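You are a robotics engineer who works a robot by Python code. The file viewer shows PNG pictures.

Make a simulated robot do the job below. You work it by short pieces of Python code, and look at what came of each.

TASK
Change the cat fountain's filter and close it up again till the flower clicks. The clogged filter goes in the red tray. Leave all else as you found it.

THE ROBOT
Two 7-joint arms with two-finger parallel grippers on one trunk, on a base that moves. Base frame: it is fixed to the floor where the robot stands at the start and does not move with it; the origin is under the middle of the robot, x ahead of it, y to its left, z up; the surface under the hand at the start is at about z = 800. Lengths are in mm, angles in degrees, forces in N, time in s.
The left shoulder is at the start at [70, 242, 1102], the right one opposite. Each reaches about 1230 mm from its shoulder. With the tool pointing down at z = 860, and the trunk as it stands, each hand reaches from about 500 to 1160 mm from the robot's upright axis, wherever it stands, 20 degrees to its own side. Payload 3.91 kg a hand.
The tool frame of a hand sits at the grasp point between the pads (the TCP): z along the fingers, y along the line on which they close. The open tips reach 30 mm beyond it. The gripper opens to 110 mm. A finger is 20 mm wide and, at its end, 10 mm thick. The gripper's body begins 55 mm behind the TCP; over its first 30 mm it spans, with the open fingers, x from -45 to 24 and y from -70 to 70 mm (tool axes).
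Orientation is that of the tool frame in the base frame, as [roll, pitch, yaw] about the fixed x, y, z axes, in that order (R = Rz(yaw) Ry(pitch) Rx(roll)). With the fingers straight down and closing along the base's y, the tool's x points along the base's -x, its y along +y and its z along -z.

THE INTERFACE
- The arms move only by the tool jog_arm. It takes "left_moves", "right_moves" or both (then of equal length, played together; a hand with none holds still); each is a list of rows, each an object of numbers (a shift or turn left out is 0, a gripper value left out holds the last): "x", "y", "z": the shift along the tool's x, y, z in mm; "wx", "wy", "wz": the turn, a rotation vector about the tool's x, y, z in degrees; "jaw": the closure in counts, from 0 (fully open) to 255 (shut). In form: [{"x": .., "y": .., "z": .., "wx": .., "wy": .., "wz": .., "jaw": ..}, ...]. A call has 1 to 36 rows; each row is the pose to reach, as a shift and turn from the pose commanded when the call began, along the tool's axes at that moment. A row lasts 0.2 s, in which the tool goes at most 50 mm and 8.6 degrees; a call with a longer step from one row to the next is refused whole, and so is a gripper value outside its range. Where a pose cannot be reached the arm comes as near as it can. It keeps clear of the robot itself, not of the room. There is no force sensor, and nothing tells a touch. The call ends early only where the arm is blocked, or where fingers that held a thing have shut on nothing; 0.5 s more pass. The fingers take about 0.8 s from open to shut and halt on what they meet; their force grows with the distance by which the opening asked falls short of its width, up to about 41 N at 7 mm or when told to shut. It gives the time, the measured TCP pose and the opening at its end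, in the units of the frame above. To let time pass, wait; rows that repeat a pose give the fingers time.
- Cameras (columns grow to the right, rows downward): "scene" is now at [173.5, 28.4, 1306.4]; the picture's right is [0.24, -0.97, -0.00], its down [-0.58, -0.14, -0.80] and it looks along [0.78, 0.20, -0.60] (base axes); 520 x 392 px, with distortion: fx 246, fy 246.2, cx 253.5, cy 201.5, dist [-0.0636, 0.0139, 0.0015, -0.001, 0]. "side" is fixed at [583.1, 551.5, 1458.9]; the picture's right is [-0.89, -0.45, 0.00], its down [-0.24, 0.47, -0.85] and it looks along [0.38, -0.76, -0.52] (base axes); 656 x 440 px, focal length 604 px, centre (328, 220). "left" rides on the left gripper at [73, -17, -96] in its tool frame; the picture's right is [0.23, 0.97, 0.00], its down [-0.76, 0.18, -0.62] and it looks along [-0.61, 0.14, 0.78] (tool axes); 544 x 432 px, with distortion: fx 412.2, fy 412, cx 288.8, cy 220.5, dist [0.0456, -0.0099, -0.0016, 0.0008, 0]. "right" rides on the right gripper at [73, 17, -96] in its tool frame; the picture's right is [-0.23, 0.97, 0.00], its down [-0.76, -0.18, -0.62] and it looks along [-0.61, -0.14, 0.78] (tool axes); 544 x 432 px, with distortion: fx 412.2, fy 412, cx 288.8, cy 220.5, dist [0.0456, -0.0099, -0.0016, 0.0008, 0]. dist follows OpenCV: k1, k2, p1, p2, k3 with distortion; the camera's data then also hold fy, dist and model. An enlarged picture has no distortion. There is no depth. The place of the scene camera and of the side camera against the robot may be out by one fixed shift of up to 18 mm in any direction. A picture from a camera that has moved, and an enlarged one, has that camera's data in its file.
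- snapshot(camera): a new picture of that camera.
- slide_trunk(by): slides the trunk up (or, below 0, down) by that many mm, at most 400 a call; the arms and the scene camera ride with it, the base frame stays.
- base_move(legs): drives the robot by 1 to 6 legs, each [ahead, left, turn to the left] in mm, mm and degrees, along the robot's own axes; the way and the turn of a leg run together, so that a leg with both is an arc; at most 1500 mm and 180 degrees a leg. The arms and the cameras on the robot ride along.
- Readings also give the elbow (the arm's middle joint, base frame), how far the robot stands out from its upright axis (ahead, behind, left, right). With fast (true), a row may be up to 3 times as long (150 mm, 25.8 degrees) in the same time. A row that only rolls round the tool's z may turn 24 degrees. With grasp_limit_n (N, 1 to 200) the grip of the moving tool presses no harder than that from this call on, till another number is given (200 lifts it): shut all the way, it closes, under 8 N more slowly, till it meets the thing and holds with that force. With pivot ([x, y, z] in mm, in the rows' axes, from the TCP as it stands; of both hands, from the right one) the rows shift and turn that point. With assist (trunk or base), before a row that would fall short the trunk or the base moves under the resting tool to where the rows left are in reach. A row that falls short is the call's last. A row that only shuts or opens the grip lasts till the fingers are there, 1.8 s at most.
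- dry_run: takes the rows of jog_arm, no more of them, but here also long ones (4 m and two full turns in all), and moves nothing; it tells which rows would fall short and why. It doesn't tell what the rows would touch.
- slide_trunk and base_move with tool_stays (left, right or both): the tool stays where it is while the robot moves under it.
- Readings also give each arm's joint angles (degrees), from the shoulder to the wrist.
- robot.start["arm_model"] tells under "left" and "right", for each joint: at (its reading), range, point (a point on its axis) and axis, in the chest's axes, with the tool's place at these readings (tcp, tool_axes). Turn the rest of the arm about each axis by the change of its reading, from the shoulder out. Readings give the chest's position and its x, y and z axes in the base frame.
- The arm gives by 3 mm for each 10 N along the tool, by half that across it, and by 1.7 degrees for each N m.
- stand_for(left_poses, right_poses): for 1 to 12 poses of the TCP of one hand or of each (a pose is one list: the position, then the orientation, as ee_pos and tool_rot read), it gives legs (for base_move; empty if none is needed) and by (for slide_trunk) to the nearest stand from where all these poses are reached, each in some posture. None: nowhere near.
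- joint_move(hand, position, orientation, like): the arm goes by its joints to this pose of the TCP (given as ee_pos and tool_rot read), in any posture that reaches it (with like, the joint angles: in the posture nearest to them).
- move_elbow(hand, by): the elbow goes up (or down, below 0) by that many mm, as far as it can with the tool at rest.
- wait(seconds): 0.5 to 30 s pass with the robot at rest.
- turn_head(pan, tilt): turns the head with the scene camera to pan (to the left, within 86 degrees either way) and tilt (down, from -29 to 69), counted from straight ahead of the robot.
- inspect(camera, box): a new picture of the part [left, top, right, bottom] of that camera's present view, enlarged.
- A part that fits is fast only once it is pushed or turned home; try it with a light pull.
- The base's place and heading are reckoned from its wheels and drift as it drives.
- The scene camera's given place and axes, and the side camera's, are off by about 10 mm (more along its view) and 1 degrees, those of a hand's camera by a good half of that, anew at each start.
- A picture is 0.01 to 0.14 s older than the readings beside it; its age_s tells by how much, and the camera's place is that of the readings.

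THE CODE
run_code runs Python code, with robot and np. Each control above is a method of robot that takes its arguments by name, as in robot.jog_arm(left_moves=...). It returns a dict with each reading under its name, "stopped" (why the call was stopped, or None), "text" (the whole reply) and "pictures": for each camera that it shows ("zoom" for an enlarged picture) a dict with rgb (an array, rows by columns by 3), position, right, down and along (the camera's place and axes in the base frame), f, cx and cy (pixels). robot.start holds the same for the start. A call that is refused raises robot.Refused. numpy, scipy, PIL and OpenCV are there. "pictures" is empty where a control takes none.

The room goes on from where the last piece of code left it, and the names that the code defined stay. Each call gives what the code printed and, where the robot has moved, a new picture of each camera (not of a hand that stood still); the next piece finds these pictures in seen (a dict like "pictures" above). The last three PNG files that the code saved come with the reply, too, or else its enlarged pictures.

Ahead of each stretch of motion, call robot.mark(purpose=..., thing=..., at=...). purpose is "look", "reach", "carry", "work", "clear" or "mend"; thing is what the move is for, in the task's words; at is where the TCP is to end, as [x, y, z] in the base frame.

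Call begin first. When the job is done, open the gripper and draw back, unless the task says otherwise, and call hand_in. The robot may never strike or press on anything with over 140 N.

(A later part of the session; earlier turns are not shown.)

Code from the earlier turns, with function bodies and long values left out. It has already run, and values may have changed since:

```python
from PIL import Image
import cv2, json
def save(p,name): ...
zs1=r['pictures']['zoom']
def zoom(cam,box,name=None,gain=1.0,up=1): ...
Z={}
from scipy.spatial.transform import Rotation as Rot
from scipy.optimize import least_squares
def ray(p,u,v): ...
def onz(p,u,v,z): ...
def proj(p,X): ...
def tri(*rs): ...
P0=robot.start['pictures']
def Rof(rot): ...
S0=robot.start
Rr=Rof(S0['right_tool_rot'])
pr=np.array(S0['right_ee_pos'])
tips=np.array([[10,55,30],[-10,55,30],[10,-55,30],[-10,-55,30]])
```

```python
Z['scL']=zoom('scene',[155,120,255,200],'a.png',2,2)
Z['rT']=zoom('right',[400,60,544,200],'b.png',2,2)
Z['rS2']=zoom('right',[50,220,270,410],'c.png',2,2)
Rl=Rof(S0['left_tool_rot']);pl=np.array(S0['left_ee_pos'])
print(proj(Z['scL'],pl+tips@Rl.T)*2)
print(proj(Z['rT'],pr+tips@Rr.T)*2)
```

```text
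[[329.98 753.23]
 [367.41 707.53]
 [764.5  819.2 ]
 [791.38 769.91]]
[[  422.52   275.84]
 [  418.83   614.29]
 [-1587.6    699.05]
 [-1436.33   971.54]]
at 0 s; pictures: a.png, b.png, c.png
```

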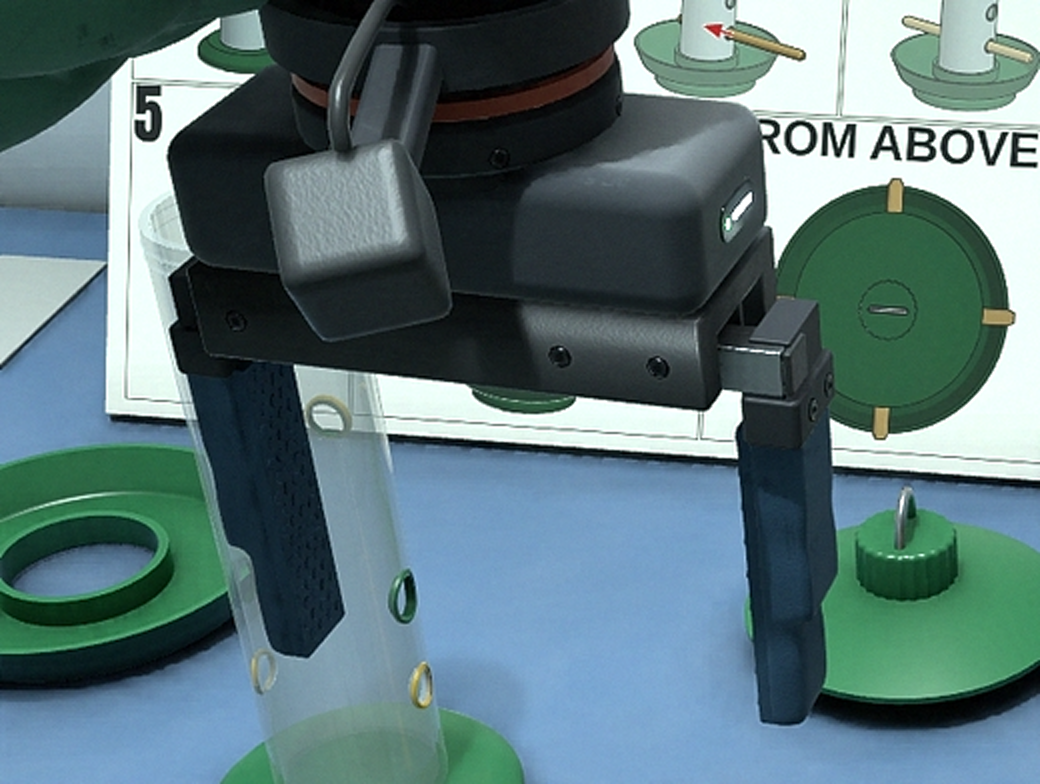

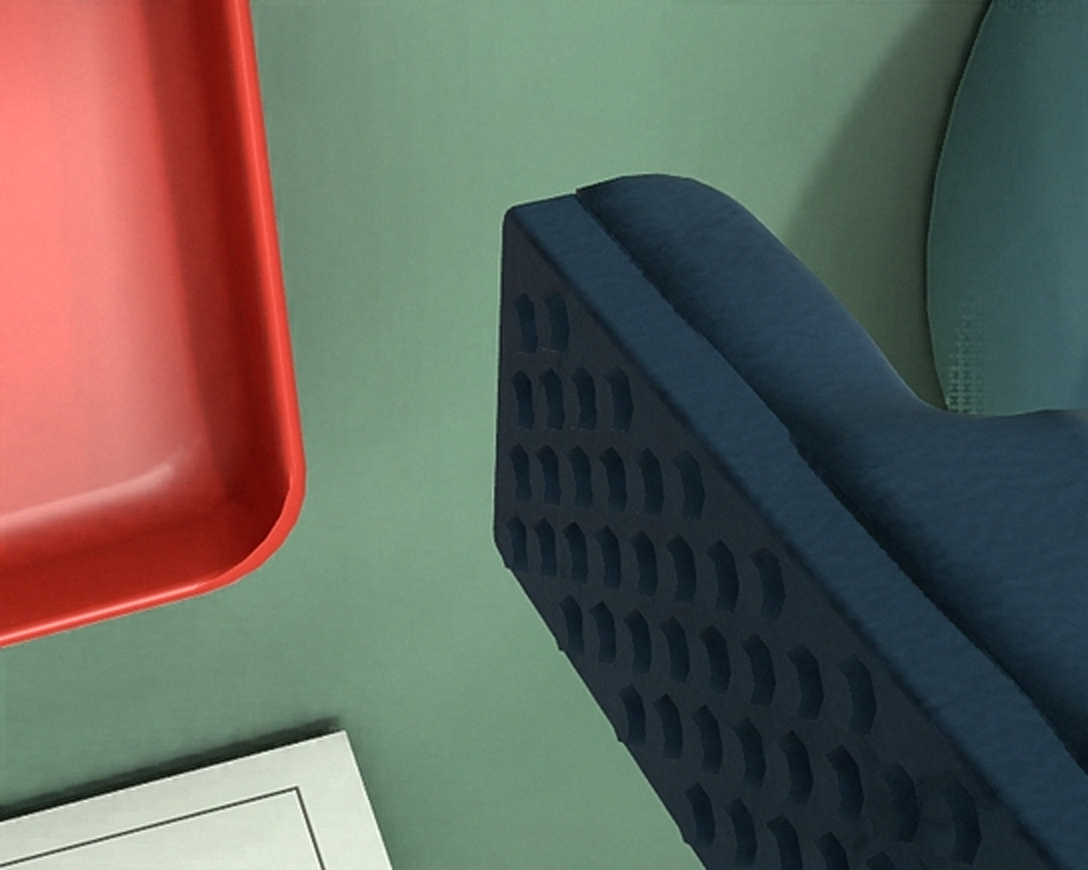

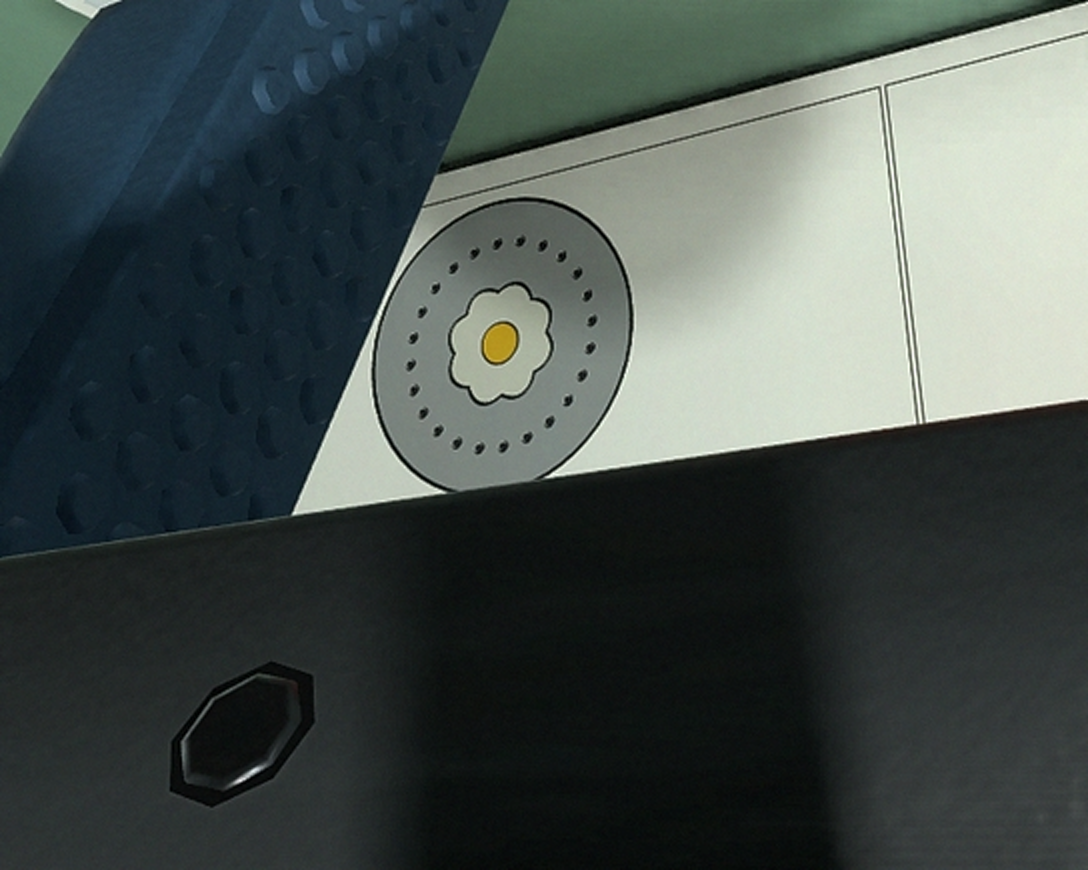

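```python
Z['siF']=zs1; Z['l0']=P0['left']
META={}  # picture -> camera, state
def state_of(r): return {'right':(np.array(r['right_ee_pos'],float),Rof(r['right_tool_rot'])),'left':(np.array(r['left_ee_pos'],float),Rof(r['left_tool_rot'])),'gap':{'right':r['right_finger_gap'],'left':r['left_finger_gap']}}
st0=state_of(S0)
for k in Z: META[k]=({'sc':'scene','si':'side'}.get(k[:2],'right' if k[0]=='r' else 'left'),st0)
OBS=[]
def ob(k,name,U,V,s=2,sig=1.0): OBS.append((k,name,(U+.5)/s,(V+.5)/s,sig))
for a in [('rT','right:T1',506,208),('rT','right:T2',494,545),('rN','right:T3',722,453),('rN','right:T4',845,683)]: ob(*a,sig=3)
for a in [('rS','right:S+1',968,802),('rS2','right:S-1',242,733)]: ob(*a,sig=5)
for a in [('scG','right:T1',132,618),('scG','right:T3',640,666),('scG','right:T4',608,632),('siG','right:T3',797,537),('siG','right:T4',686,512),('scL','left:T1',306,657),('scL','left:T2',344,613),('scL','left:T3',760,722)]: ob(*a,sig=1.5)
for a in [('scG','right:S+2',351,256),('scG','right:S+1',455,263),('scG','right:S-1',716,279),('scG','right:S-2',825,286),
 ('siG','right:S+2',697,254),('siG','right:S+1',747,203),('siG','right:S-1',860,88),('siG','right:S-2',905,42),
 ('scL','left:S+2',235,320),('scL','left:S-1',560,356),('scL','left:S-2',657,367),
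 ('rS','A',864,193),('scS','A',87,474),('siS','A',472,807),('rT','A',297,788),
 ('rS','B',42,408),('scS','B',800,520),('siS','B',746,435),('rS2','B',883,86),
 ('rS','C',984,563),('scS','C',121,183),('siS','C',313,541),
 ('rS2','D',500,343),('siS','D',807,187),
 ('scN','E',619,144),('siS','E',958,152),('siN','E',199,41),
 ('rN','hub',400,581),('scN','hub',503,300),('siN','hub',641,319)]: ob(*a)
ob('scF','flower',551,115,sig=2); ob('siF','flower',321.5,69,s=1,sig=2)
for a in [('l0','left:S-1',136,333),('l0','left:S+1',495,385),('l0','left:T1',454,166),('l0','left:T2',428,208),('l0','left:T3',122,90)]: ob(*a,s=1,sig=2)
CAMS=['scene','side','right','left']; CORR={c:np.zeros(6) for c in CAMS}
def fix(p,cam,corr=None):
    c=(corr or CORR)[cam]; M=np.stack([p['right'],p['down'],p['along']],1)
    U_,_,V_=np.linalg.svd(M); M=U_@V_
    q=dict(p); q['position']=np.array(p['position'])+M@c[:3]; M2=M@Rot.from_rotvec(np.radians(c[3:])).as_matrix()
    q['right'],q['down'],q['along']=M2.T; return q
def toolpt(n,g,gap):
    if n[0]=='T':
        i=int(n[1])-1; return np.array([[g[4],gap/2,g[5]],[-g[4],gap/2,g[5]],[g[4],-gap/2,g[5]],[-g[4],-gap/2,g[5]]][i])
    return np.array([g[0],(1 if n[1]=='+' else -1)*g[int(n[2])],g[3]])
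W={}
def bundle(verbose=True):
    global CORR,G
    names=sorted({o[1] for o in OBS if ':' not in o[1]})
    for n in names:
        if n not in W: W[n]=tri(*[ray(fix(Z[o[0]],META[o[0]][0]),o[2],o[3]) for o in OBS if o[1]==n])[0]
    x0=np.concatenate([CORR[c] for c in CAMS]+[[24,30,55,-65,10,30]]+[W[n] for n in names])
    def res(x):
        corr={c:x[6*i:6*i+6] for i,c in enumerate(CAMS)}; g=x[24:30]; w={n:x[30+3*i:33+3*i] for i,n in enumerate(names)}
        F={k:fix(Z[k],META[k][0],corr) for k in {o[0] for o in OBS}}
        out=[]
        for k,n,u,v,s in OBS:
            if ':' in n:
                h,m=n.split(':'); p,R=META[k][1][h]; X=p+R@toolpt(m,g,META[k][1]['gap'][h])
            else: X=w[n]
            out+=list((proj(F[k],X)[0]-[u,v])/s)
        for c in CAMS: out+=list(corr[c]/([14,14,18,1,1,1] if c in('scene','side') else [4,4,6,.6,.6,.6]))
        out+=[(g[4]-10)/.3,(g[5]-30)/.3]
        return np.array(out)
    s=least_squares(res,x0,loss='soft_l1',f_scale=2); x=s.x
    CORR={c:x[6*i:6*i+6] for i,c in enumerate(CAMS)}; G=x[24:30]
    sd=np.sqrt(np.diag(np.linalg.inv(s.jac.T@s.jac)))
    for i,n in enumerate(names): W[n]=x[30+3*i:33+3*i]; print(n,W[n],sd[30+3*i:33+3*i])
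    print(CORR,G)
    r=res(x)
    for i,o in enumerate(OBS):
        if verbose and np.abs(r[2*i:2*i+2]).max()>1.3: print(o[:2],r[2*i:2*i+2])
    print('rms',np.sqrt(np.mean(r**2)))
bundle()
```

```text
A [1020.44 -172.6   811.26] [1.32 0.6  1.19]
B [1040.9 -372.   811.8] [1.66 0.98 1.27]
C [1063.1  -168.04  886.04] [1.24 0.63 1.25]
D [1069.54 -469.5   845.06] [2.01 1.74 1.64]
E [1061.16 -571.62  812.12] [2.12 1.87 1.34]
flower [950.23   0.02 945.2 ] [1.82 1.05 1.66]
hub [ 937.09 -484.76  828.61] [1.41 1.26 1.09]
{'scene': array([ 0.38, 13.44, 15.66, -0.99,  0.02,  0.38]), 'side': array([16.42,  2.71,  4.58, -0.18, -0.06, -0.48]), 'right': array([-1.66,  3.22,  1.49, -0.11, -0.54, -0.29]), 'left': array([ 0.09,  3.54,  3.31, -0.26, -0.35, -0.55])} [ 22.24  25.21  45.98 -63.02   9.72  30.  ]
('scG', 'right:T1') [ 1.91 -0.22]
('scG', 'right:T3') [-1.02 -1.31]
('scG', 'right:T4') [-0.61 -1.44]
('scL', 'left:T3') [-1.75 -0.76]
('l0', 'left:T1') [-1.39 -0.99]
('l0', 'left:T3') [1.32 0.62]
rms 0.5712276270177951
at 0 s; pictures: none, as the robot has not moved
```

```python
def F(k): return fix(Z[k],META[k][0])
def fitc(pts):
    pts=np.array(pts); A=np.c_[2*pts[:,:2],np.ones(len(pts))]; s=np.linalg.lstsq(A,(pts[:,:2]**2).sum(1),rcond=None)[0]
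    r=np.sqrt(s[2]+s[0]**2+s[1]**2); return s[:2],r,np.std(np.linalg.norm(pts[:,:2]-s[:2],axis=1))
h1=np.array([(422,221),(372,231),(331,247),(301,268),(285,294),(284,322),(299,351),(330,380),(375,405),(431,425),(495,438),(561,443),(624,439),(678,427),(721,407),(748,383),(758,355),(752,325),(730,297),(695,271),(649,249)])/2+.25
h2=np.array([(226,123),(209,143),(200,164),(199,187),(208,208),(225,227),(249,242),(280,252),(315,255),(351,252),(385,243),(414,227),(436,209),(450,187),(456,165),(453,143),(441,124),(423,107)])+.5
for z in [885,890,895,900]:
    print(z,fitc([onz(F('scF'),u,v,z) for u,v in h1]),fitc([onz(F('siF'),u,v,z) for u,v in h2]))
def overlay(p,circles,name,gain=1.5,up=2,pts=None):
    im=np.clip(np.asarray(p['rgb']).astype(float)*gain,0,255).astype(np.uint8); im=cv2.resize(im,None,fx=up,fy=up,interpolation=cv2.INTER_CUBIC)
    t=np.linspace(0,2*np.pi,73)
    for x,y,z,r in circles:
        q=proj(p,np.c_[x+r*np.cos(t),y+r*np.sin(t),z+0*t])*up-.5
        for a in q[::(1 if r>20 else 3)]: cv2.circle(im,tuple(np.round(a).astype(int).tolist()),1,(255,0,0),-1)
    if pts is not None:
        for a in proj(p,pts)*up-.5: cv2.drawMarker(im,tuple(np.round(a).astype(int).tolist()),(255,0,255),cv2.MARKER_CROSS,12,1)
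    Image.fromarray(im).save(name)
def ortho(p,z,name,xr=(720,1320),yr=(-700,200),s=1.2):
    ys=np.arange(yr[1],yr[0],-1/s); xs=np.arange(xr[1],xr[0],-1/s); Y,X=np.meshgrid(ys,xs)
    q=proj(p,np.c_[X.ravel(),Y.ravel(),np.full(X.size,z)]).reshape(*X.shape,2).astype(np.float32)-.5
    im=cv2.remap(np.clip(np.asarray(p['rgb'])*1.6,0,255).astype(np.uint8),q[...,0],q[...,1],cv2.INTER_CUBIC)
    for x in range(int(np.ceil(xr[0]/100))*100,xr[1],100): v=int((xr[1]-x)*s); cv2.line(im,(0,v),(im.shape[1],v),(255,255,0),1); cv2.putText(im,str(x),(2,v-2),0,.5,(255,255,0))
    for y in range(int(np.ceil(yr[0]/100))*100,yr[1],100): u=int((yr[1]-y)*s); cv2.line(im,(u,0),(u,im.shape[0]),(255,255,0),1); cv2.putText(im,str(y),(u+2,12),0,.5,(255,255,0))
    Image.fromarray(im).save(name)
def shot(k,cam,box,name=None,gain=1.5,up=2):
    Z[k]=zoom(cam,box,name,gain,up); META[k]=(cam,ST); return F(k)
ST=st0
shot('scW','scene',[260,120,520,260])
ortho(F('scW'),800,'a.png'); ortho(fix(P0['side'],'side'),800,'b.png')
```

```text
885 (array([952.46,  -0.77]), np.float64(62.139203139307426), np.float64(0.15978832198063536)) (array([951.28,  -1.41]), np.float64(61.99673826854971), np.float64(0.2035398851567695))
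890 (array([942.81,  -0.4 ]), np.float64(61.364926566461), np.float64(0.15779730265509892)) (array([947.93,   3.36]), np.float64(61.452137248697134), np.float64(0.2017519196575024))
895 (array([933.16,  -0.03]), np.float64(60.59064999361706), np.float64(0.1558062833294896)) (array([944.57,   8.13]), np.float64(60.90753622878935), np.float64(0.19996395415836882))
900 (array([923.51,   0.35]), np.float64(59.81637342077357), np.float64(0.1538152640039931)) (array([941.22,  12.91]), np.float64(60.362935208848434), np.float64(0.19817598865925018))
at 0 s; pictures: a.png, b.png
```

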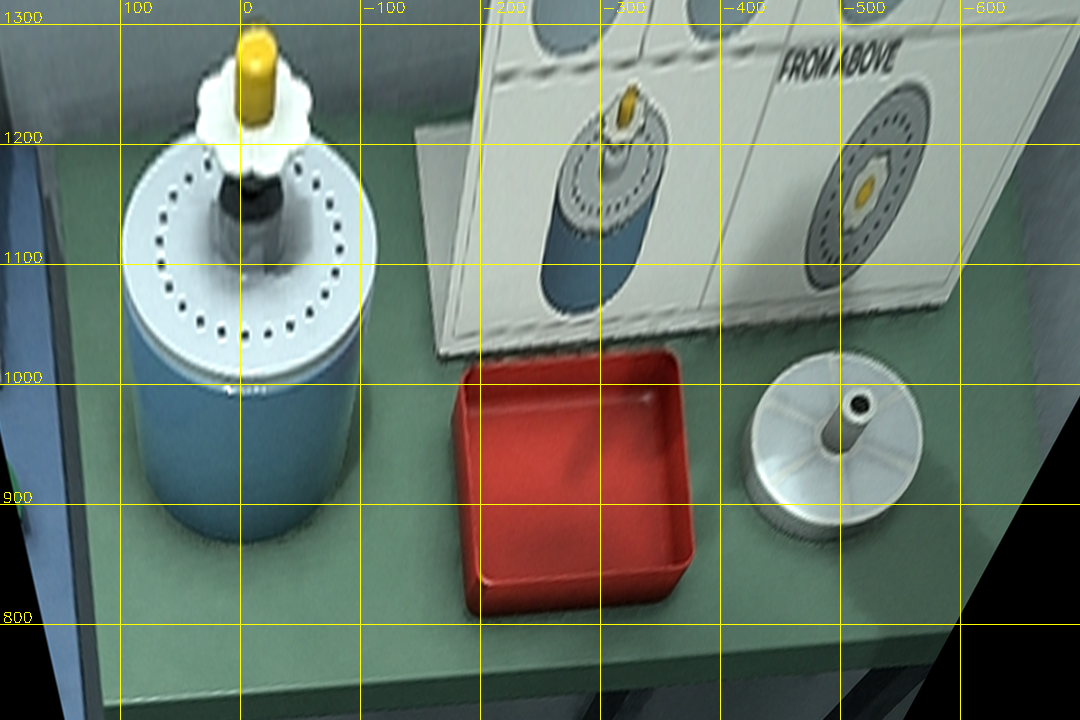

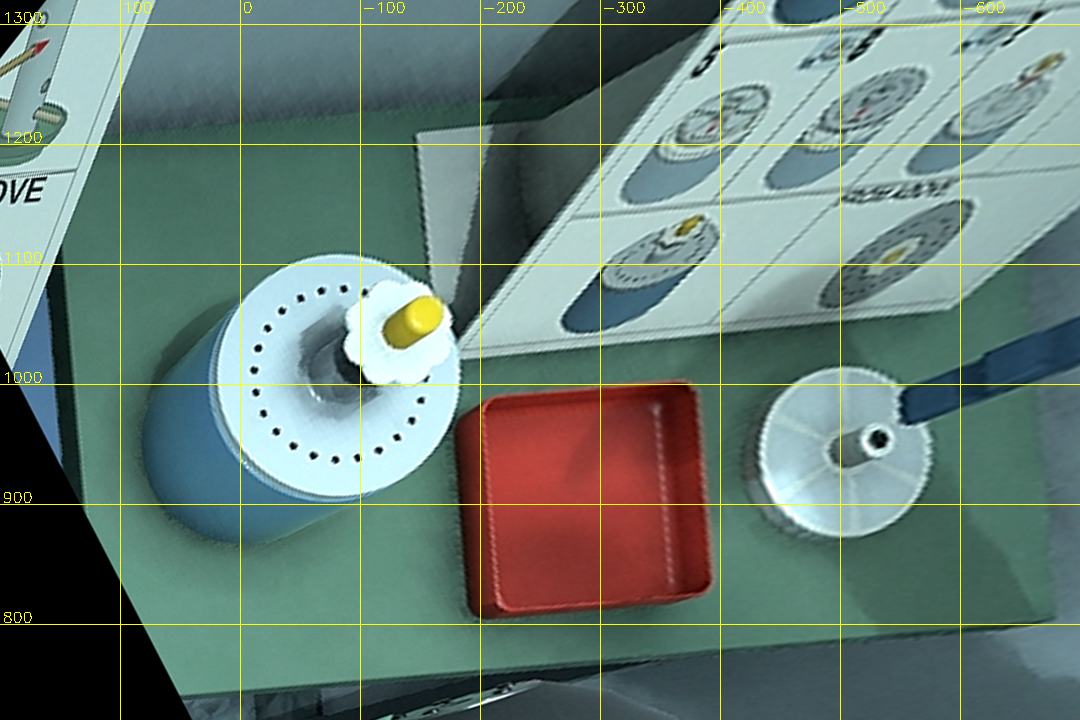

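```python
cx,cy=950.6,-0.6
circ=[(cx,cy,886,87),(cx,cy,886,22),(cx,cy,904,22),(cx,cy,944,13),(cx,cy,929,13),(cx,cy,929,36),(cx,cy,800,85),(cx,cy,912,13)]
overlay(F('scF'),circ,'a.png')
overlay(F('siN'),[(937.1,-484.8,828.6,13.5),(937.1,-484.8,828.6,7.5),(937.1,-484.8,812,13.5),(937.1,-484.8,811,68),(937.1,-484.8,800,68)],'b.png')
p=shot('scB','scene',[120,80,290,230],'c.png',1.6,2)
print(robot.dry_run(left_moves=[dict(x=-356,y=-243,z=87)]))
```

```text
{'stopped': None, 'text': 'every row is in reach', 'every row is in reach': '', 'pictures': {}}
at 0 s; pictures: scene, side, a.png, b.png, c.png
```

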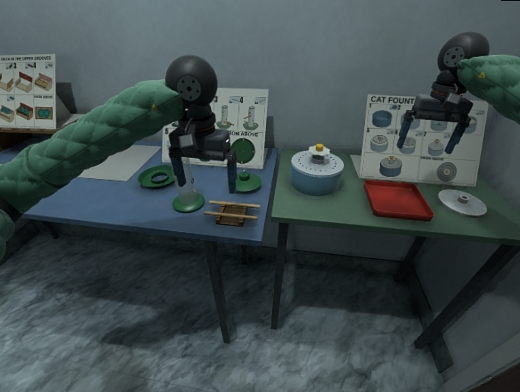

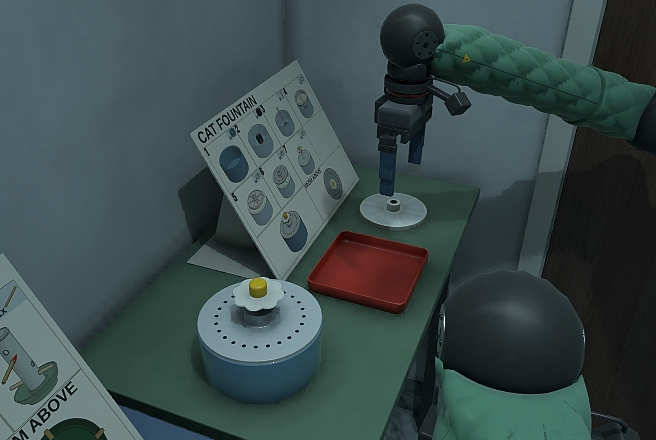

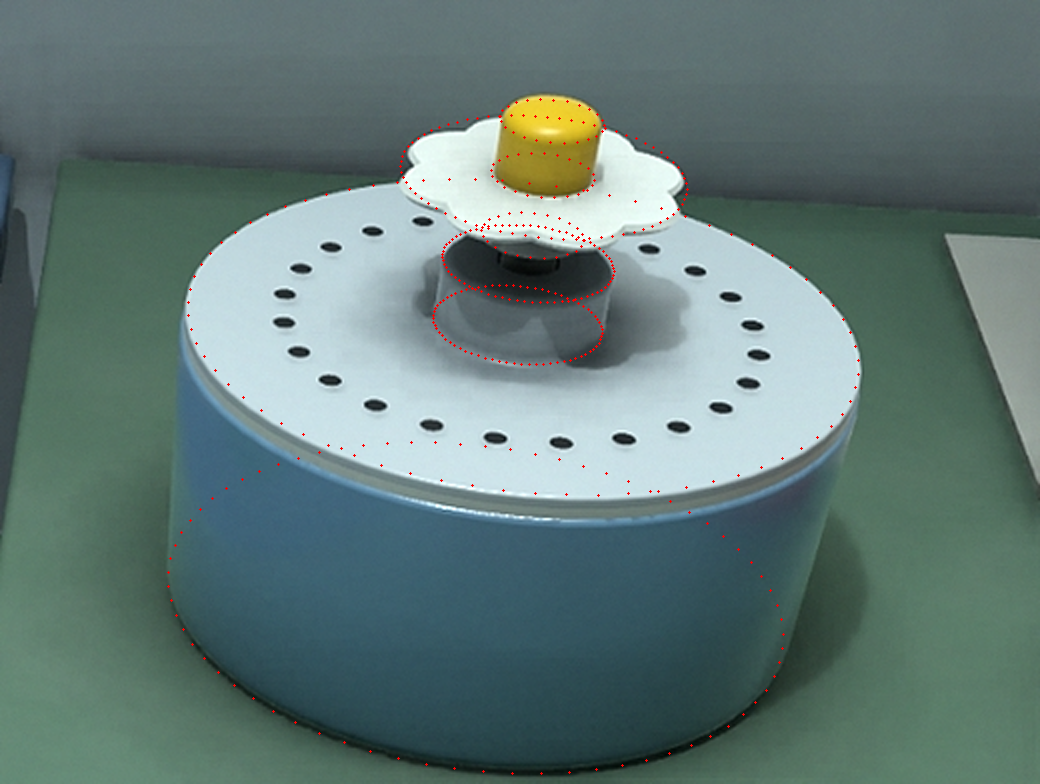

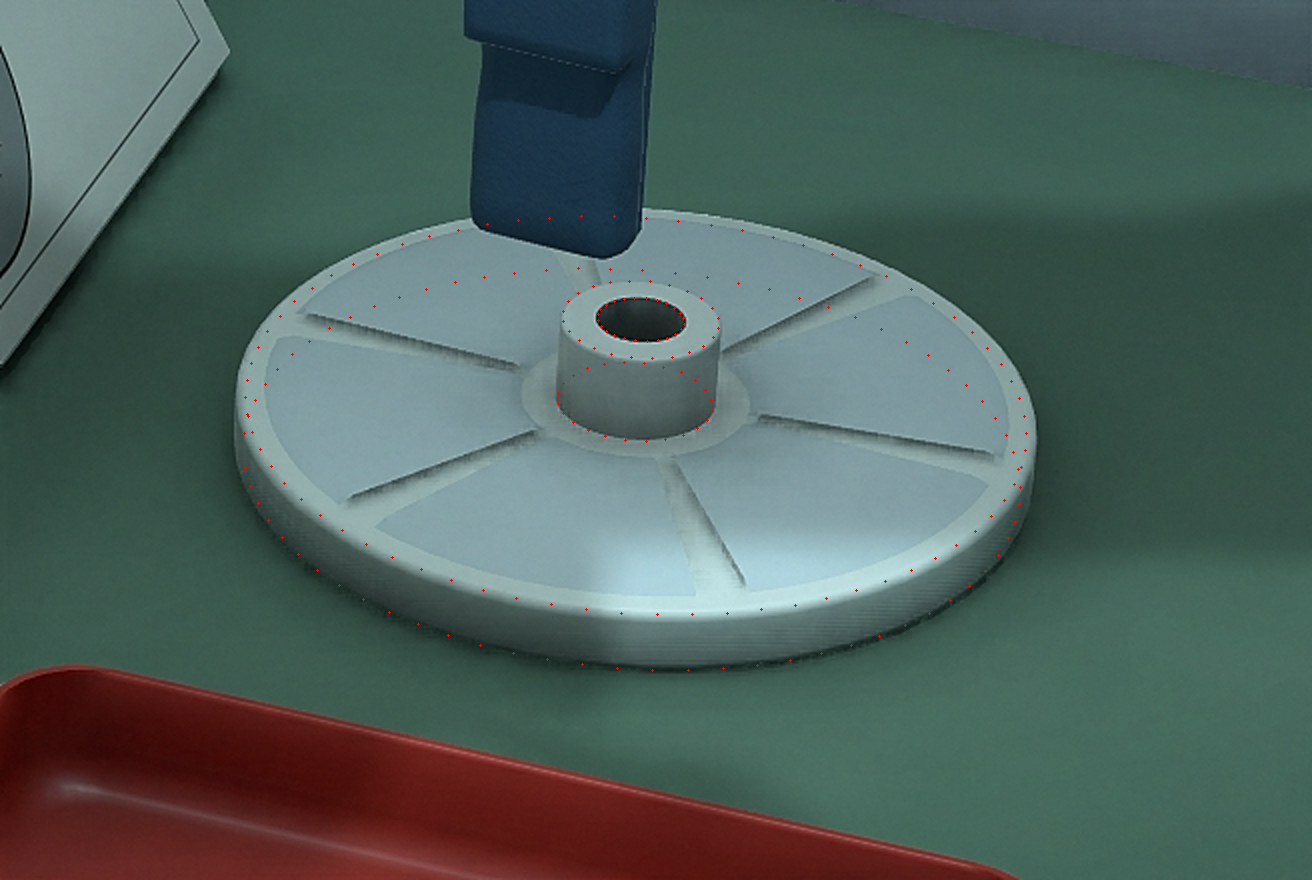

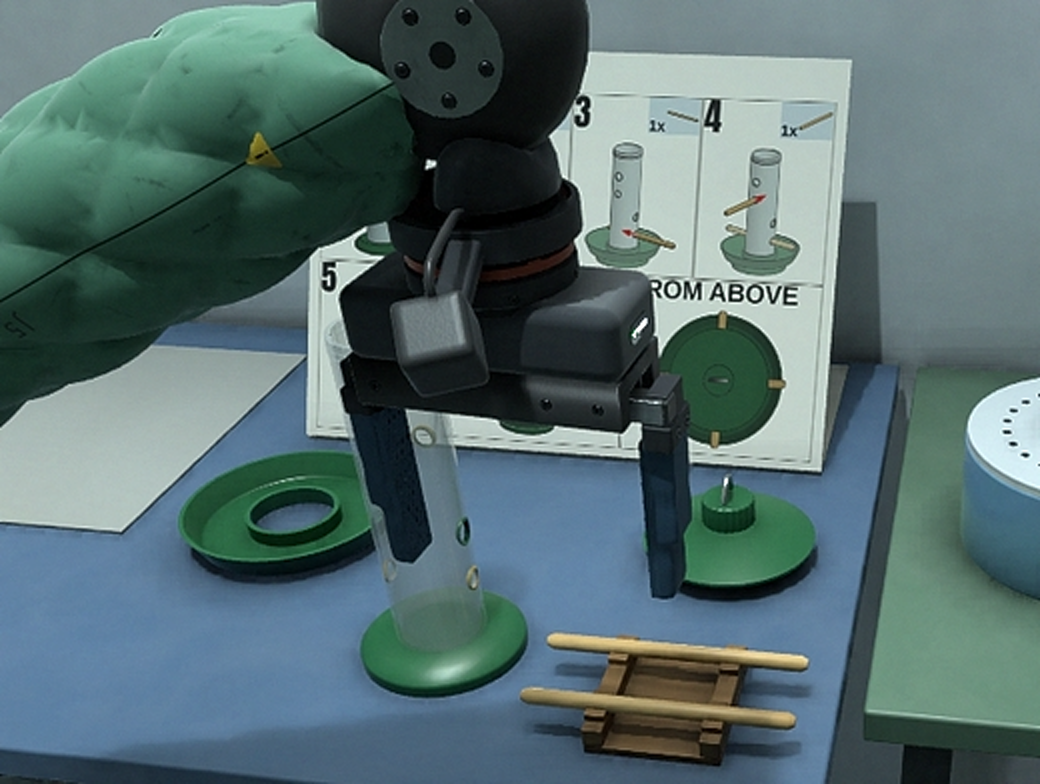

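```python
p=F('scB'); b=onz(p,444/2,640/2,808); print('feeder base',b)
for z in [980,1000,1020,1040]: print(z,proj(p,[b[0],b[1],z])*2)
print('sheet2 corner',onz(p,822/2,470/2,802))
def fk(hand,q,chest,axes):
    m=S0['arm_model'][hand]; R=np.eye(3); t=np.zeros(3); pts=[]
    for i in range(7):
        a=np.array(m['axis'][i]);a=a/np.linalg.norm(a); c=np.array(m['point'][i]); pts.append(R@c+t)
        Ri=Rot.from_rotvec(a*np.radians(q[i]-m['at'][i])).as_matrix(); t=t+R@(c-Ri@c); R=R@Ri
    C=np.array(axes).T
    return np.array(chest)+C@(R@np.array(m['tcp'])+t), C@R@np.array(m['tool_axes']).T, np.array(chest)+np.array(pts)@C.T
def Rdown(yaw=0): return Rot.from_euler('z',yaw,degrees=True).as_matrix()@np.diag([-1.,1,-1])
def ik(hand,q0,p,R,chest,axes):
    rg=np.array(S0['arm_model'][hand]['range'])
    def f(q):
        a,b,_=fk(hand,q,chest,axes); return np.r_[a-p,np.degrees(Rot.from_matrix(b@R.T).as_rotvec())*5,(q-q0)*.05]
    return least_squares(f,np.clip(q0,rg[:,0]+.01,rg[:,1]-.01),bounds=(rg[:,0],rg[:,1])).x
ch,ax=S0['chest position'],S0['chest axes']
print(fk('left',S0['left_joint angles'],ch,ax))
q=np.array(S0['left_joint angles'])
path=[pl+(np.array([950,0,1030])-pl)*s for s in np.linspace(0,1,9)]+[np.array([950,0,z]) for z in (990,960,918)]
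for P in path:
    q=ik('left',q,P,Rdown(0),ch,ax); pts=fk('left',q,ch,ax)[2]
    seg=pts[3]+(pts[5]-pts[3])*np.linspace(0,1,50)[:,None]
    print(P,q,pts[3],np.linalg.norm(seg-[b[0],b[1],1020],axis=1).min())
```

```text
feeder base [730.13 383.6  808.  ]
980 [[390.83 390.42]]
1000 [[383.56 356.32]]
1020 [[376.02 320.95]]
1040 [[368.2  284.23]]
sheet2 corner [1002.5   198.98  802.  ]
(array([ 583.92,  241.78, 1014.09]), array([[-1.  ,  0.  ,  0.01],
       [ 0.  ,  1.  ,  0.  ],
       [-0.01,  0.  , -1.  ]]), array([[  70.31,  155.2 , 1102.48],
       [  70.31,  241.8 , 1102.45],
       [ 160.22,  372.06, 1066.55],
       [ 399.93,  658.82,  995.84],
       [ 481.9 ,  533.95, 1063.62],
       [ 581.98,  241.61, 1204.12],
       [ 582.6 ,  241.6 , 1149.11]]))
[ 594.1  242.4 1006.2] [  67.74   53.08  -51.52  126.97  -88.62  114.05 -110.3 ] [401.29 656.74 992.01] 225.65055375314122
[ 638.59  212.1  1009.18] [  69.76   47.63  -53.56  121.1   -91.14  114.93 -111.13] [440.68 621.25 989.46] 194.5927771520886
[ 683.08  181.8  1012.15] [  72.02   42.71  -55.85  114.83  -93.43  115.   -112.61] [474.61 586.09 993.24] 167.34117679638175
[ 727.56  151.5  1015.12] [  73.93   37.86  -57.56  108.14  -95.81  114.93 -114.63] [504.66 549.03 998.14] 143.91294131366357
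[ 772.05  121.2  1018.1 ] [  75.87   33.13  -59.18  100.97  -98.08  114.47 -117.14] [ 531.12  510.7  1006.12] 125.92311260021116
[ 816.54   90.9  1021.08] [  77.86   28.4   -60.7    93.23 -100.22  113.64 -120.09] [ 554.35  470.56 1016.98] 114.6582980461143
[ 861.02   60.6  1024.05] [  79.94   23.55  -62.15   84.76 -102.23  112.46 -123.5 ] [ 574.49  427.79 1030.68] 111.7566963906808
[ 905.51   30.3  1027.03] [  82.15   18.41  -63.53   75.32 -104.09  110.91 -127.46] [ 591.36  381.14 1047.38] 119.35666164623687
[ 950.    0. 1030.] [  84.57   12.76  -64.87   64.43 -105.79  108.93 -132.16] [ 604.37  328.46 1067.62] 140.8522350718728
[950   0 990] [  82.24   13.3   -65.71   65.41 -106.84  106.87 -132.03] [ 601.65  333.34 1045.49] 131.4509402998456
[950   0 960] [  80.54   13.62  -66.36   65.88 -107.67  105.27 -132.05] [ 599.2   336.11 1029.48] 127.22984383378332
[950   0 918] [  78.24   13.92  -67.3    66.16 -108.87  102.95 -132.21] [ 595.29  338.69 1007.86] 125.67353276143687
at 0 s; pictures: none, as the robot has not moved
```

```python
for dz in [120,180,240]:
    c2=np.array(ch)+[0,0,dz]; q=np.array(S0['left_joint angles']); m=[]
    for d in np.linspace(0,dz,5): q=ik('left',q,pl,Rdown(0),np.array(ch)+[0,0,d],ax)
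    for P in path:
        q=ik('left',q,P,Rdown(0),c2,ax); pts=fk('left',q,c2,ax)[2]
        seg=pts[3]+(pts[5]-pts[3])*np.linspace(0,1,50)[:,None]; m.append(np.linalg.norm(seg-[b[0],b[1],1020],axis=1).min())
    print(dz,np.array(m),pts[3])
    q=np.array(S0['right_joint angles'])
    for d in np.linspace(0,dz,5): q=ik('right',q,pr,Rdown(0),np.array(ch)+[0,0,d],ax)
    for P in [(950,0,960),(900,-275,1000),(900,-275,850),(937,-485,900),(937,-485,845)]:
        q=ik('right',q,np.array(P),Rdown(0),c2,ax); a,_,pts=fk('right',q,c2,ax); print('  R',P,a,pts[3],q)
p=shot('scWall','scene',[330,200,520,392],'a.png',3,2)
shot('siWall','side',[420,100,656,440],'b.png',2.5,2)
```

```text
120 [242.25 215.96 191.91 171.28 155.31 145.21 142.43 148.87 167.9  157.22 151.12 145.89] [ 580.34  334.6  1063.73]
  R (950, 0, 960) [949.98  -0.01 960.  ] [ 589.59 -344.48 1104.32] [  75.99   14.53  -72.53   65.43 -108.2    96.58 -132.23]
  R (900, -275, 1000) [ 900.01 -274.99 1000.  ] [ 496.15 -561.75 1117.38] [  74.37   39.67  -68.61   82.58 -103.5    99.36 -140.44]
  R (900, -275, 850) [ 900. -275.  850.] [ 483.41 -552.17 1055.91] [  66.55   38.5   -71.75   79.02 -108.41   89.52 -142.32]
  R (937, -485, 900) [ 936.99 -484.99  900.  ] [ 451.74 -607.79 1098.19] [  70.08   45.96  -69.2    66.8  -105.02   90.16 -161.69]
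  R (937, -485, 845) [ 937. -485.  845.] [ 451.52 -599.9  1076.54] [  67.27   44.86  -69.92   64.59 -105.91   86.4  -162.58]
180 [249.02 225.99 204.6  186.4  172.41 163.98 162.38 169.64 188.95 177.99 171.38 165.16] [ 571.87  327.76 1095.4 ]
  R (950, 0, 960) [949.98  -0.01 960.  ] [ 583.   -340.22 1135.47] [  72.88   14.09  -73.59   63.87 -110.22   93.14 -133.17]
  R (900, -275, 1000) [ 900.01 -274.99 1000.  ] [ 490.32 -560.21 1152.27] [  71.12   39.5   -69.85   81.76 -105.52   95.47 -141.04]
  R (900, -275, 850) [ 900. -275.  850.] [ 480.06 -542.56 1091.81] [  63.67   37.29  -72.9    76.14 -110.2    85.52 -143.48]
  R (937, -485, 900) [ 936.99 -484.99  900.  ] [ 451.58 -599.05 1134.63] [  67.03   44.75  -70.01   64.35 -105.97   86.04 -162.67]
  R (937, -485, 845) [ 937. -485.  845.] [ 453.17 -587.39 1112.73] [  64.41   43.15  -70.67   61.22 -106.76   82.27 -163.93]
240 [254.46 235.04 216.96 201.6  190.17 183.95 184.29 193.11 213.69 202.72 196.   189.52] [ 563.13  316.94 1129.33]
  R (950, 0, 960) [949.98  -0.01 960.01] [ 575.82 -332.15 1168.08] [  69.92   13.24  -74.61   61.34 -112.12   89.53 -134.46]
  R (900, -275, 1000) [ 900.01 -274.99 1000.  ] [ 485.44 -555.6  1187.76] [  68.01   38.93  -71.09   80.13 -107.49   91.54 -141.85]
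  R (900, -275, 850) [ 900. -275.  850.] [ 477.73 -529.18 1127.8 ] [  60.94   35.63  -73.96   72.37 -111.79   81.46 -144.94]
  R (937, -485, 900) [ 936.99 -484.99  900.  ] [ 453.4  -586.16 1170.78] [  64.19   42.98  -70.75   60.89 -106.82   81.92 -164.06]
  R (937, -485, 845) [ 937. -485.  845.] [ 456.87 -569.99 1148.46] [  61.78   40.82  -71.31   56.68 -107.44   78.14 -165.8 ]
at 0 s; pictures: a.png, b.png
```

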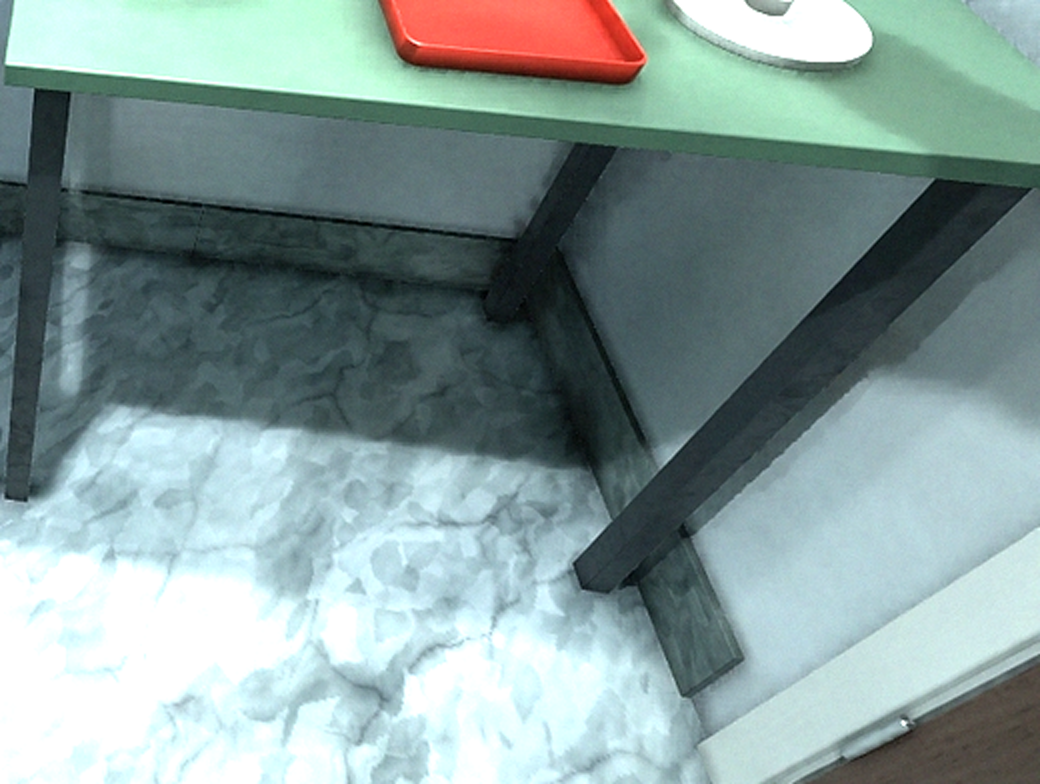

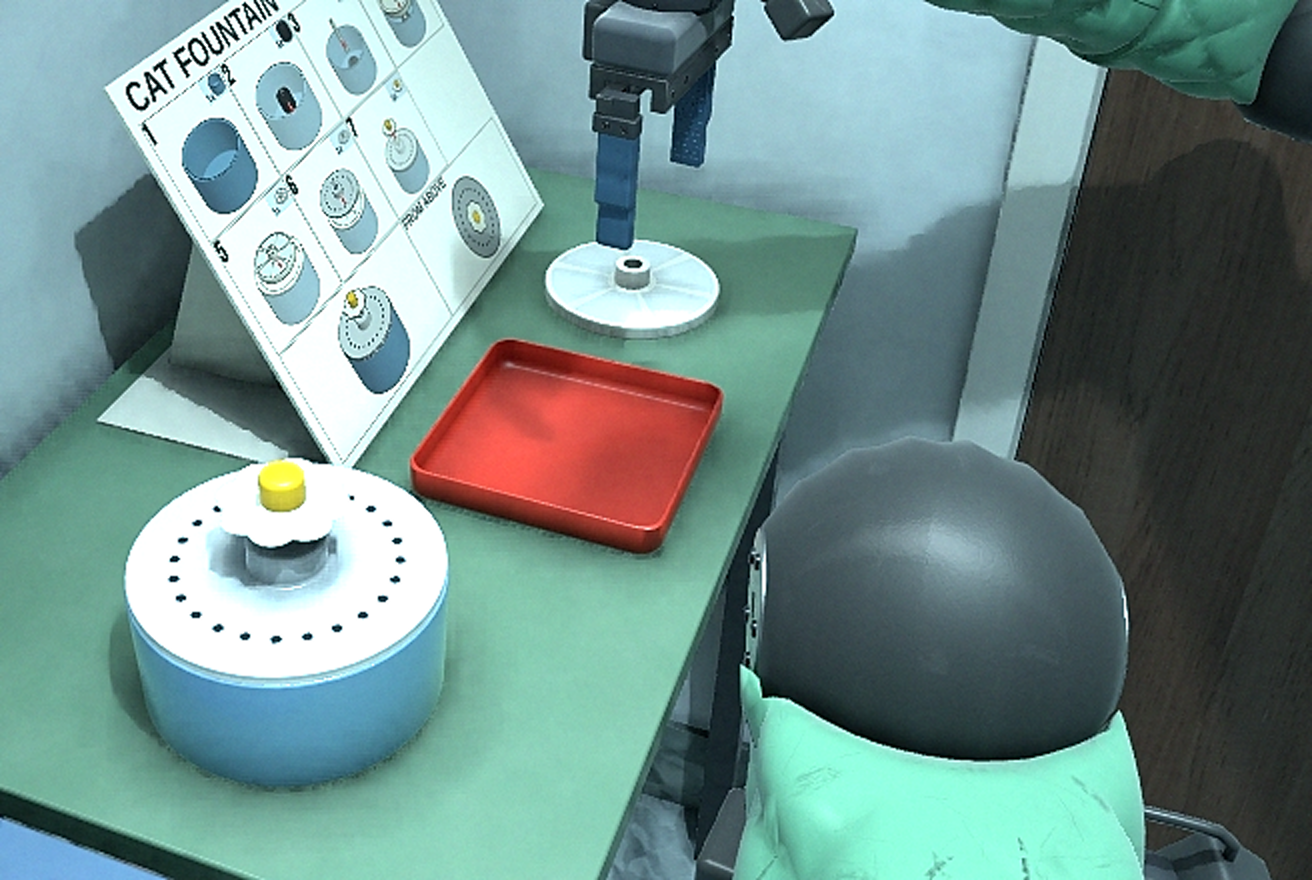

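```python
p=F('scWall')
for uv in [(681,696),(590,470),(638,590),(700,748),(200,260),(480,290)]: print(uv,onz(p,uv[0]/2,uv[1]/2,0))
p=F('siWall')
print('table corner',onz(p,857/2,229/2,800))
print('sheet top left',tri(ray(p,106/2,88/2),ray(fix(P0['scene'],'scene'),368,95)))
for z in (816,820,824):
  print(z,[onz(p,u/2,v/2,z) for u,v in [(503,335),(728,388),(660,538),(405,470)]])
```

```text
(681, 696) [ 739.16 -702.4     0.  ]
(590, 470) [ 999.98 -677.93    0.  ]
(638, 590) [ 850.12 -691.6     0.  ]
(700, 748) [ 690.07 -704.89    0.  ]
(200, 260) [1232.01 -151.95    0.  ]
(480, 290) [1277.78 -591.93    0.  ]
table corner [ 803.79 -678.49  800.  ]
sheet top left (array([1165.9 , -149.5 , 1063.05]), [0.3, 0.3])
816 [array([ 991.6 , -359.42,  816.  ]), array([ 817.66, -370.97,  816.  ]), array([ 801.41, -192.69,  816.  ]), array([ 976.94, -179.61,  816.  ])]
820 [array([ 988.96, -353.77,  820.  ]), array([ 816.11, -365.25,  820.  ]), array([ 799.95, -188.08,  820.  ]), array([ 974.38, -175.09,  820.  ])]
824 [array([ 986.31, -348.12,  824.  ]), array([ 814.55, -359.53,  824.  ]), array([ 798.5 , -183.48,  824.  ]), array([ 971.83, -170.57,  824.  ])]
at 0 s; pictures: none, as the robot has not moved
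```

```python
shot('siRef','side',[205,268,315,342]); shot('scRef','scene',[290,138,350,183]); shot('siRefB','side',[180,260,340,410])
def show(r):
    global ST,LAST
    LAST=r; ST=state_of(r)
    print('stopped:',r['stopped'])
    for k in ['time','left_ee_pos','left_tool_rot','left_finger_gap','left_elbow','right_ee_pos','right_tool_rot','right_finger_gap','right_elbow','left_joint angles','right_joint angles','stands out','chest position']: print(' ',k,r.get(k))
robot.mark(purpose='reach',thing='flower of the cat fountain',at=[950.6,-0.6,961])
r=robot.slide_trunk(by=200,tool_stays='both'); show(r); print(r['text'])
```

```text
stopped: None
  time 3.7
  left_ee_pos [594.0, 242.6, 1005.9]
  left_tool_rot [-179.9, 0.0, 180.0]
  left_finger_gap 110.1
  left_elbow [342.4, 673.2, 1117.4]
  right_ee_pos [847.8, -263.8, 1040.1]
  right_tool_rot [-179.9, -0.1, -180.0]
  right_finger_gap 110.0
  right_elbow [462.5, -591.8, 1173.5]
  left_joint angles [53.0, 56.2, -59.6, 128.2, -106.9, 100.6, -115.0]
  right_joint angles [70.0, 43.8, -68.0, 93.2, -104.3, 98.2, -134.4]
  stands out [908.0, 270.0, 765.0, 687.0]
  chest position [11.2, 1.0, 1302.0]
time: 3.7
left_ee_pos: [594.0, 242.6, 1005.9]
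left_tool_rot: [-179.9, 0.0, 180.0]
left_finger_gap: 110.1
left_joint angles: [53.0, 56.2, -59.6, 128.2, -106.9, 100.6, -115.0]
left_elbow: [342.4, 673.2, 1117.4]
right_ee_pos: [847.8, -263.8, 1040.1]
right_tool_rot: [-179.9, -0.1, -180.0]
right_finger_gap: 110.0
right_joint angles: [70.0, 43.8, -68.0, 93.2, -104.3, 98.2, -134.4]
right_elbow: [462.5, -591.8, 1173.5]
trunk travel left (down, up): [-747.0, 193.0]
robot x, y, heading: [-0.6, -1.6, -0.2]
stands out: [908.0, 270.0, 765.0, 687.0]
chest position: [11.2, 1.0, 1302.0]
chest axes: [[1.0, 0.0, -0.0093], [0.0, 1.0, -0.0004], [0.0093, 0.0004, 1.0]]
head pan, tilt: [14.1, 36.0]
at 4 s; pictures: scene, side, 026_zoom.png, 027_zoom.png, 028_zoom.png
```

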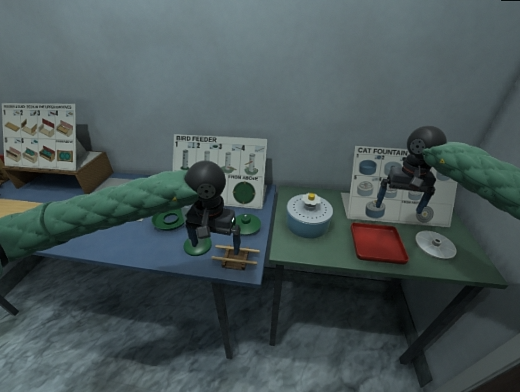

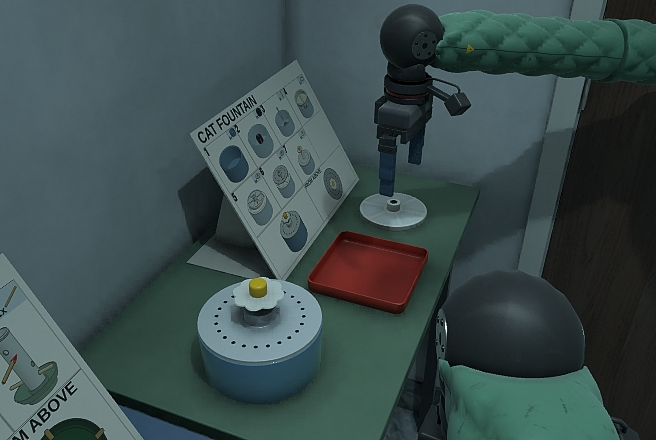

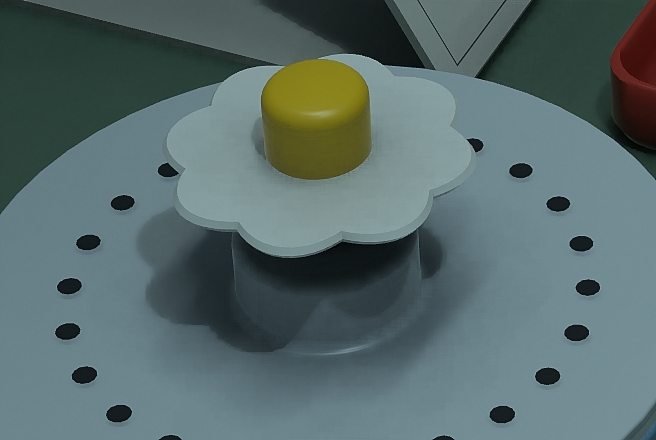

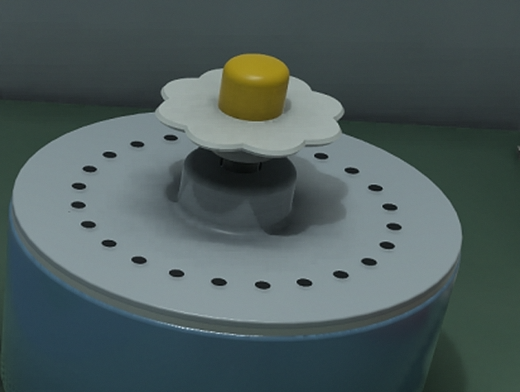

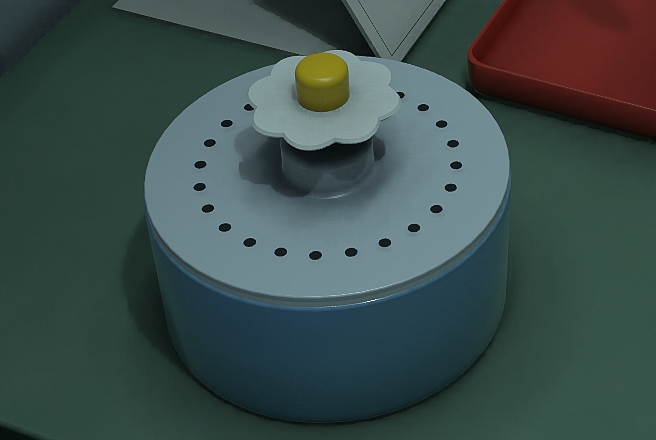

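```python
from scipy.spatial.transform import Slerp
CMD={'right':[np.array([847.8,-263.9,1040.4]),Rdown(0),110.],'left':[np.array([594.0,242.5,1006.1]),Rdown(0),110.]}
def jaw(g): return float(np.clip(round(255*(1-g/110)),0,255))
def curve(pts,rad):
    pts=[np.array(p,float) for p in pts]; out=[pts[0]]
    for a,b,c in zip(pts,pts[1:],pts[2:]):
        l1,l2=np.linalg.norm(b-a),np.linalg.norm(c-b); r=min(rad,l1/2,l2/2); s=b+(a-b)/l1*r; e=b+(c-b)/l2*r
        out+=[(1-t)**2*s+2*t*(1-t)*b+t*t*e for t in np.linspace(0,1,12)]
    out=np.array(out+[pts[-1]]); L=np.r_[0,np.cumsum(np.linalg.norm(np.diff(out,axis=0),axis=1))]
    return out,L
def prof(n):
    t=(np.arange(n)+.5)/n; w=np.minimum(1,np.minimum(t,1-t)/.25+.12); return np.cumsum(w)/w.sum()
def plan(hand,way,n=None,step=36,R=None,gap=None,rad=30,gs=(0,1)):
    p0,R0,g0=CMD[hand]; c,L=curve([p0]+list(way),rad); R=R0 if R is None else R
    if n is None: n=max(2,int(np.ceil(L[-1]/step*1.25)))
    rv=Rot.from_matrix(R0.T@R).as_rotvec(degrees=True); rows=[]
    for s in prof(n):
        p=np.array([np.interp(s*L[-1],L,c[:,i]) for i in range(3)]); d=R0.T@(p-p0); w=rv*s
        row=dict(x=d[0],y=d[1],z=d[2],wx=w[0],wy=w[1],wz=w[2]); row={k:round(float(v),3) for k,v in row.items()}
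        if gap is not None and s>=gs[0]: row['jaw']=jaw(g0+(gap-g0)*np.clip((s-gs[0])/(gs[1]-gs[0]),0,1))
        rows.append(row)
    return rows,[c[-1],R,g0 if gap is None else gap]
def run(**pl_):
    kw={k:v for k,v in pl_.items() if k not in('left','right')}
    for h in('left','right'):
        if h in pl_: kw[h+'_moves']=pl_[h][0]
    r=robot.jog_arm(**kw)
    for h in('left','right'):
        if h in pl_: CMD[h]=pl_[h][1]
    global ST,LAST
    LAST=r; ST=state_of(r)
    if r['stopped']: print('STOPPED',r['text'])
    for h in('left','right'):
        if h in pl_: print(r['time'],h,'cmd',CMD[h][0],'got',r[h+'_ee_pos'],r[h+'_tool_rot'],'gap',r[h+'_finger_gap'],'elbow',r[h+'_elbow'],'chest',r['chest position'])
    return r
def go(hand,way,**k): return run(**{hand:plan(hand,way,**k)})
def grip(hand,gap,**k): return run(**{hand:([dict(jaw=jaw(gap))],[CMD[hand][0],CMD[hand][1],gap])},**k)
robot.mark(purpose='reach',thing='flower',at=[cx,cy,961])
r=go('right',[(935,-40,1022),(cx,cy,995)],gap=52,rad=40)
p=shot('r1','right',[130,0,480,278],'a.png')
overlay(p,[(cx,cy,886,87),(cx,cy,886,62),(cx,cy,944,12.5),(cx,cy,929,12.5),(cx,cy,927,36)],'a.png',1.2)
```

```text
6.9 right cmd [950.6  -0.6 995. ] got [948.6, -0.7, 997.0] [-179.9, -0.1, -180.0] gap 54.0 elbow [582.9, -352.5, 1162.8] chest [13.6, 2.4, 1300.3]
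at 7 s; pictures: scene, right, side, a.png
```

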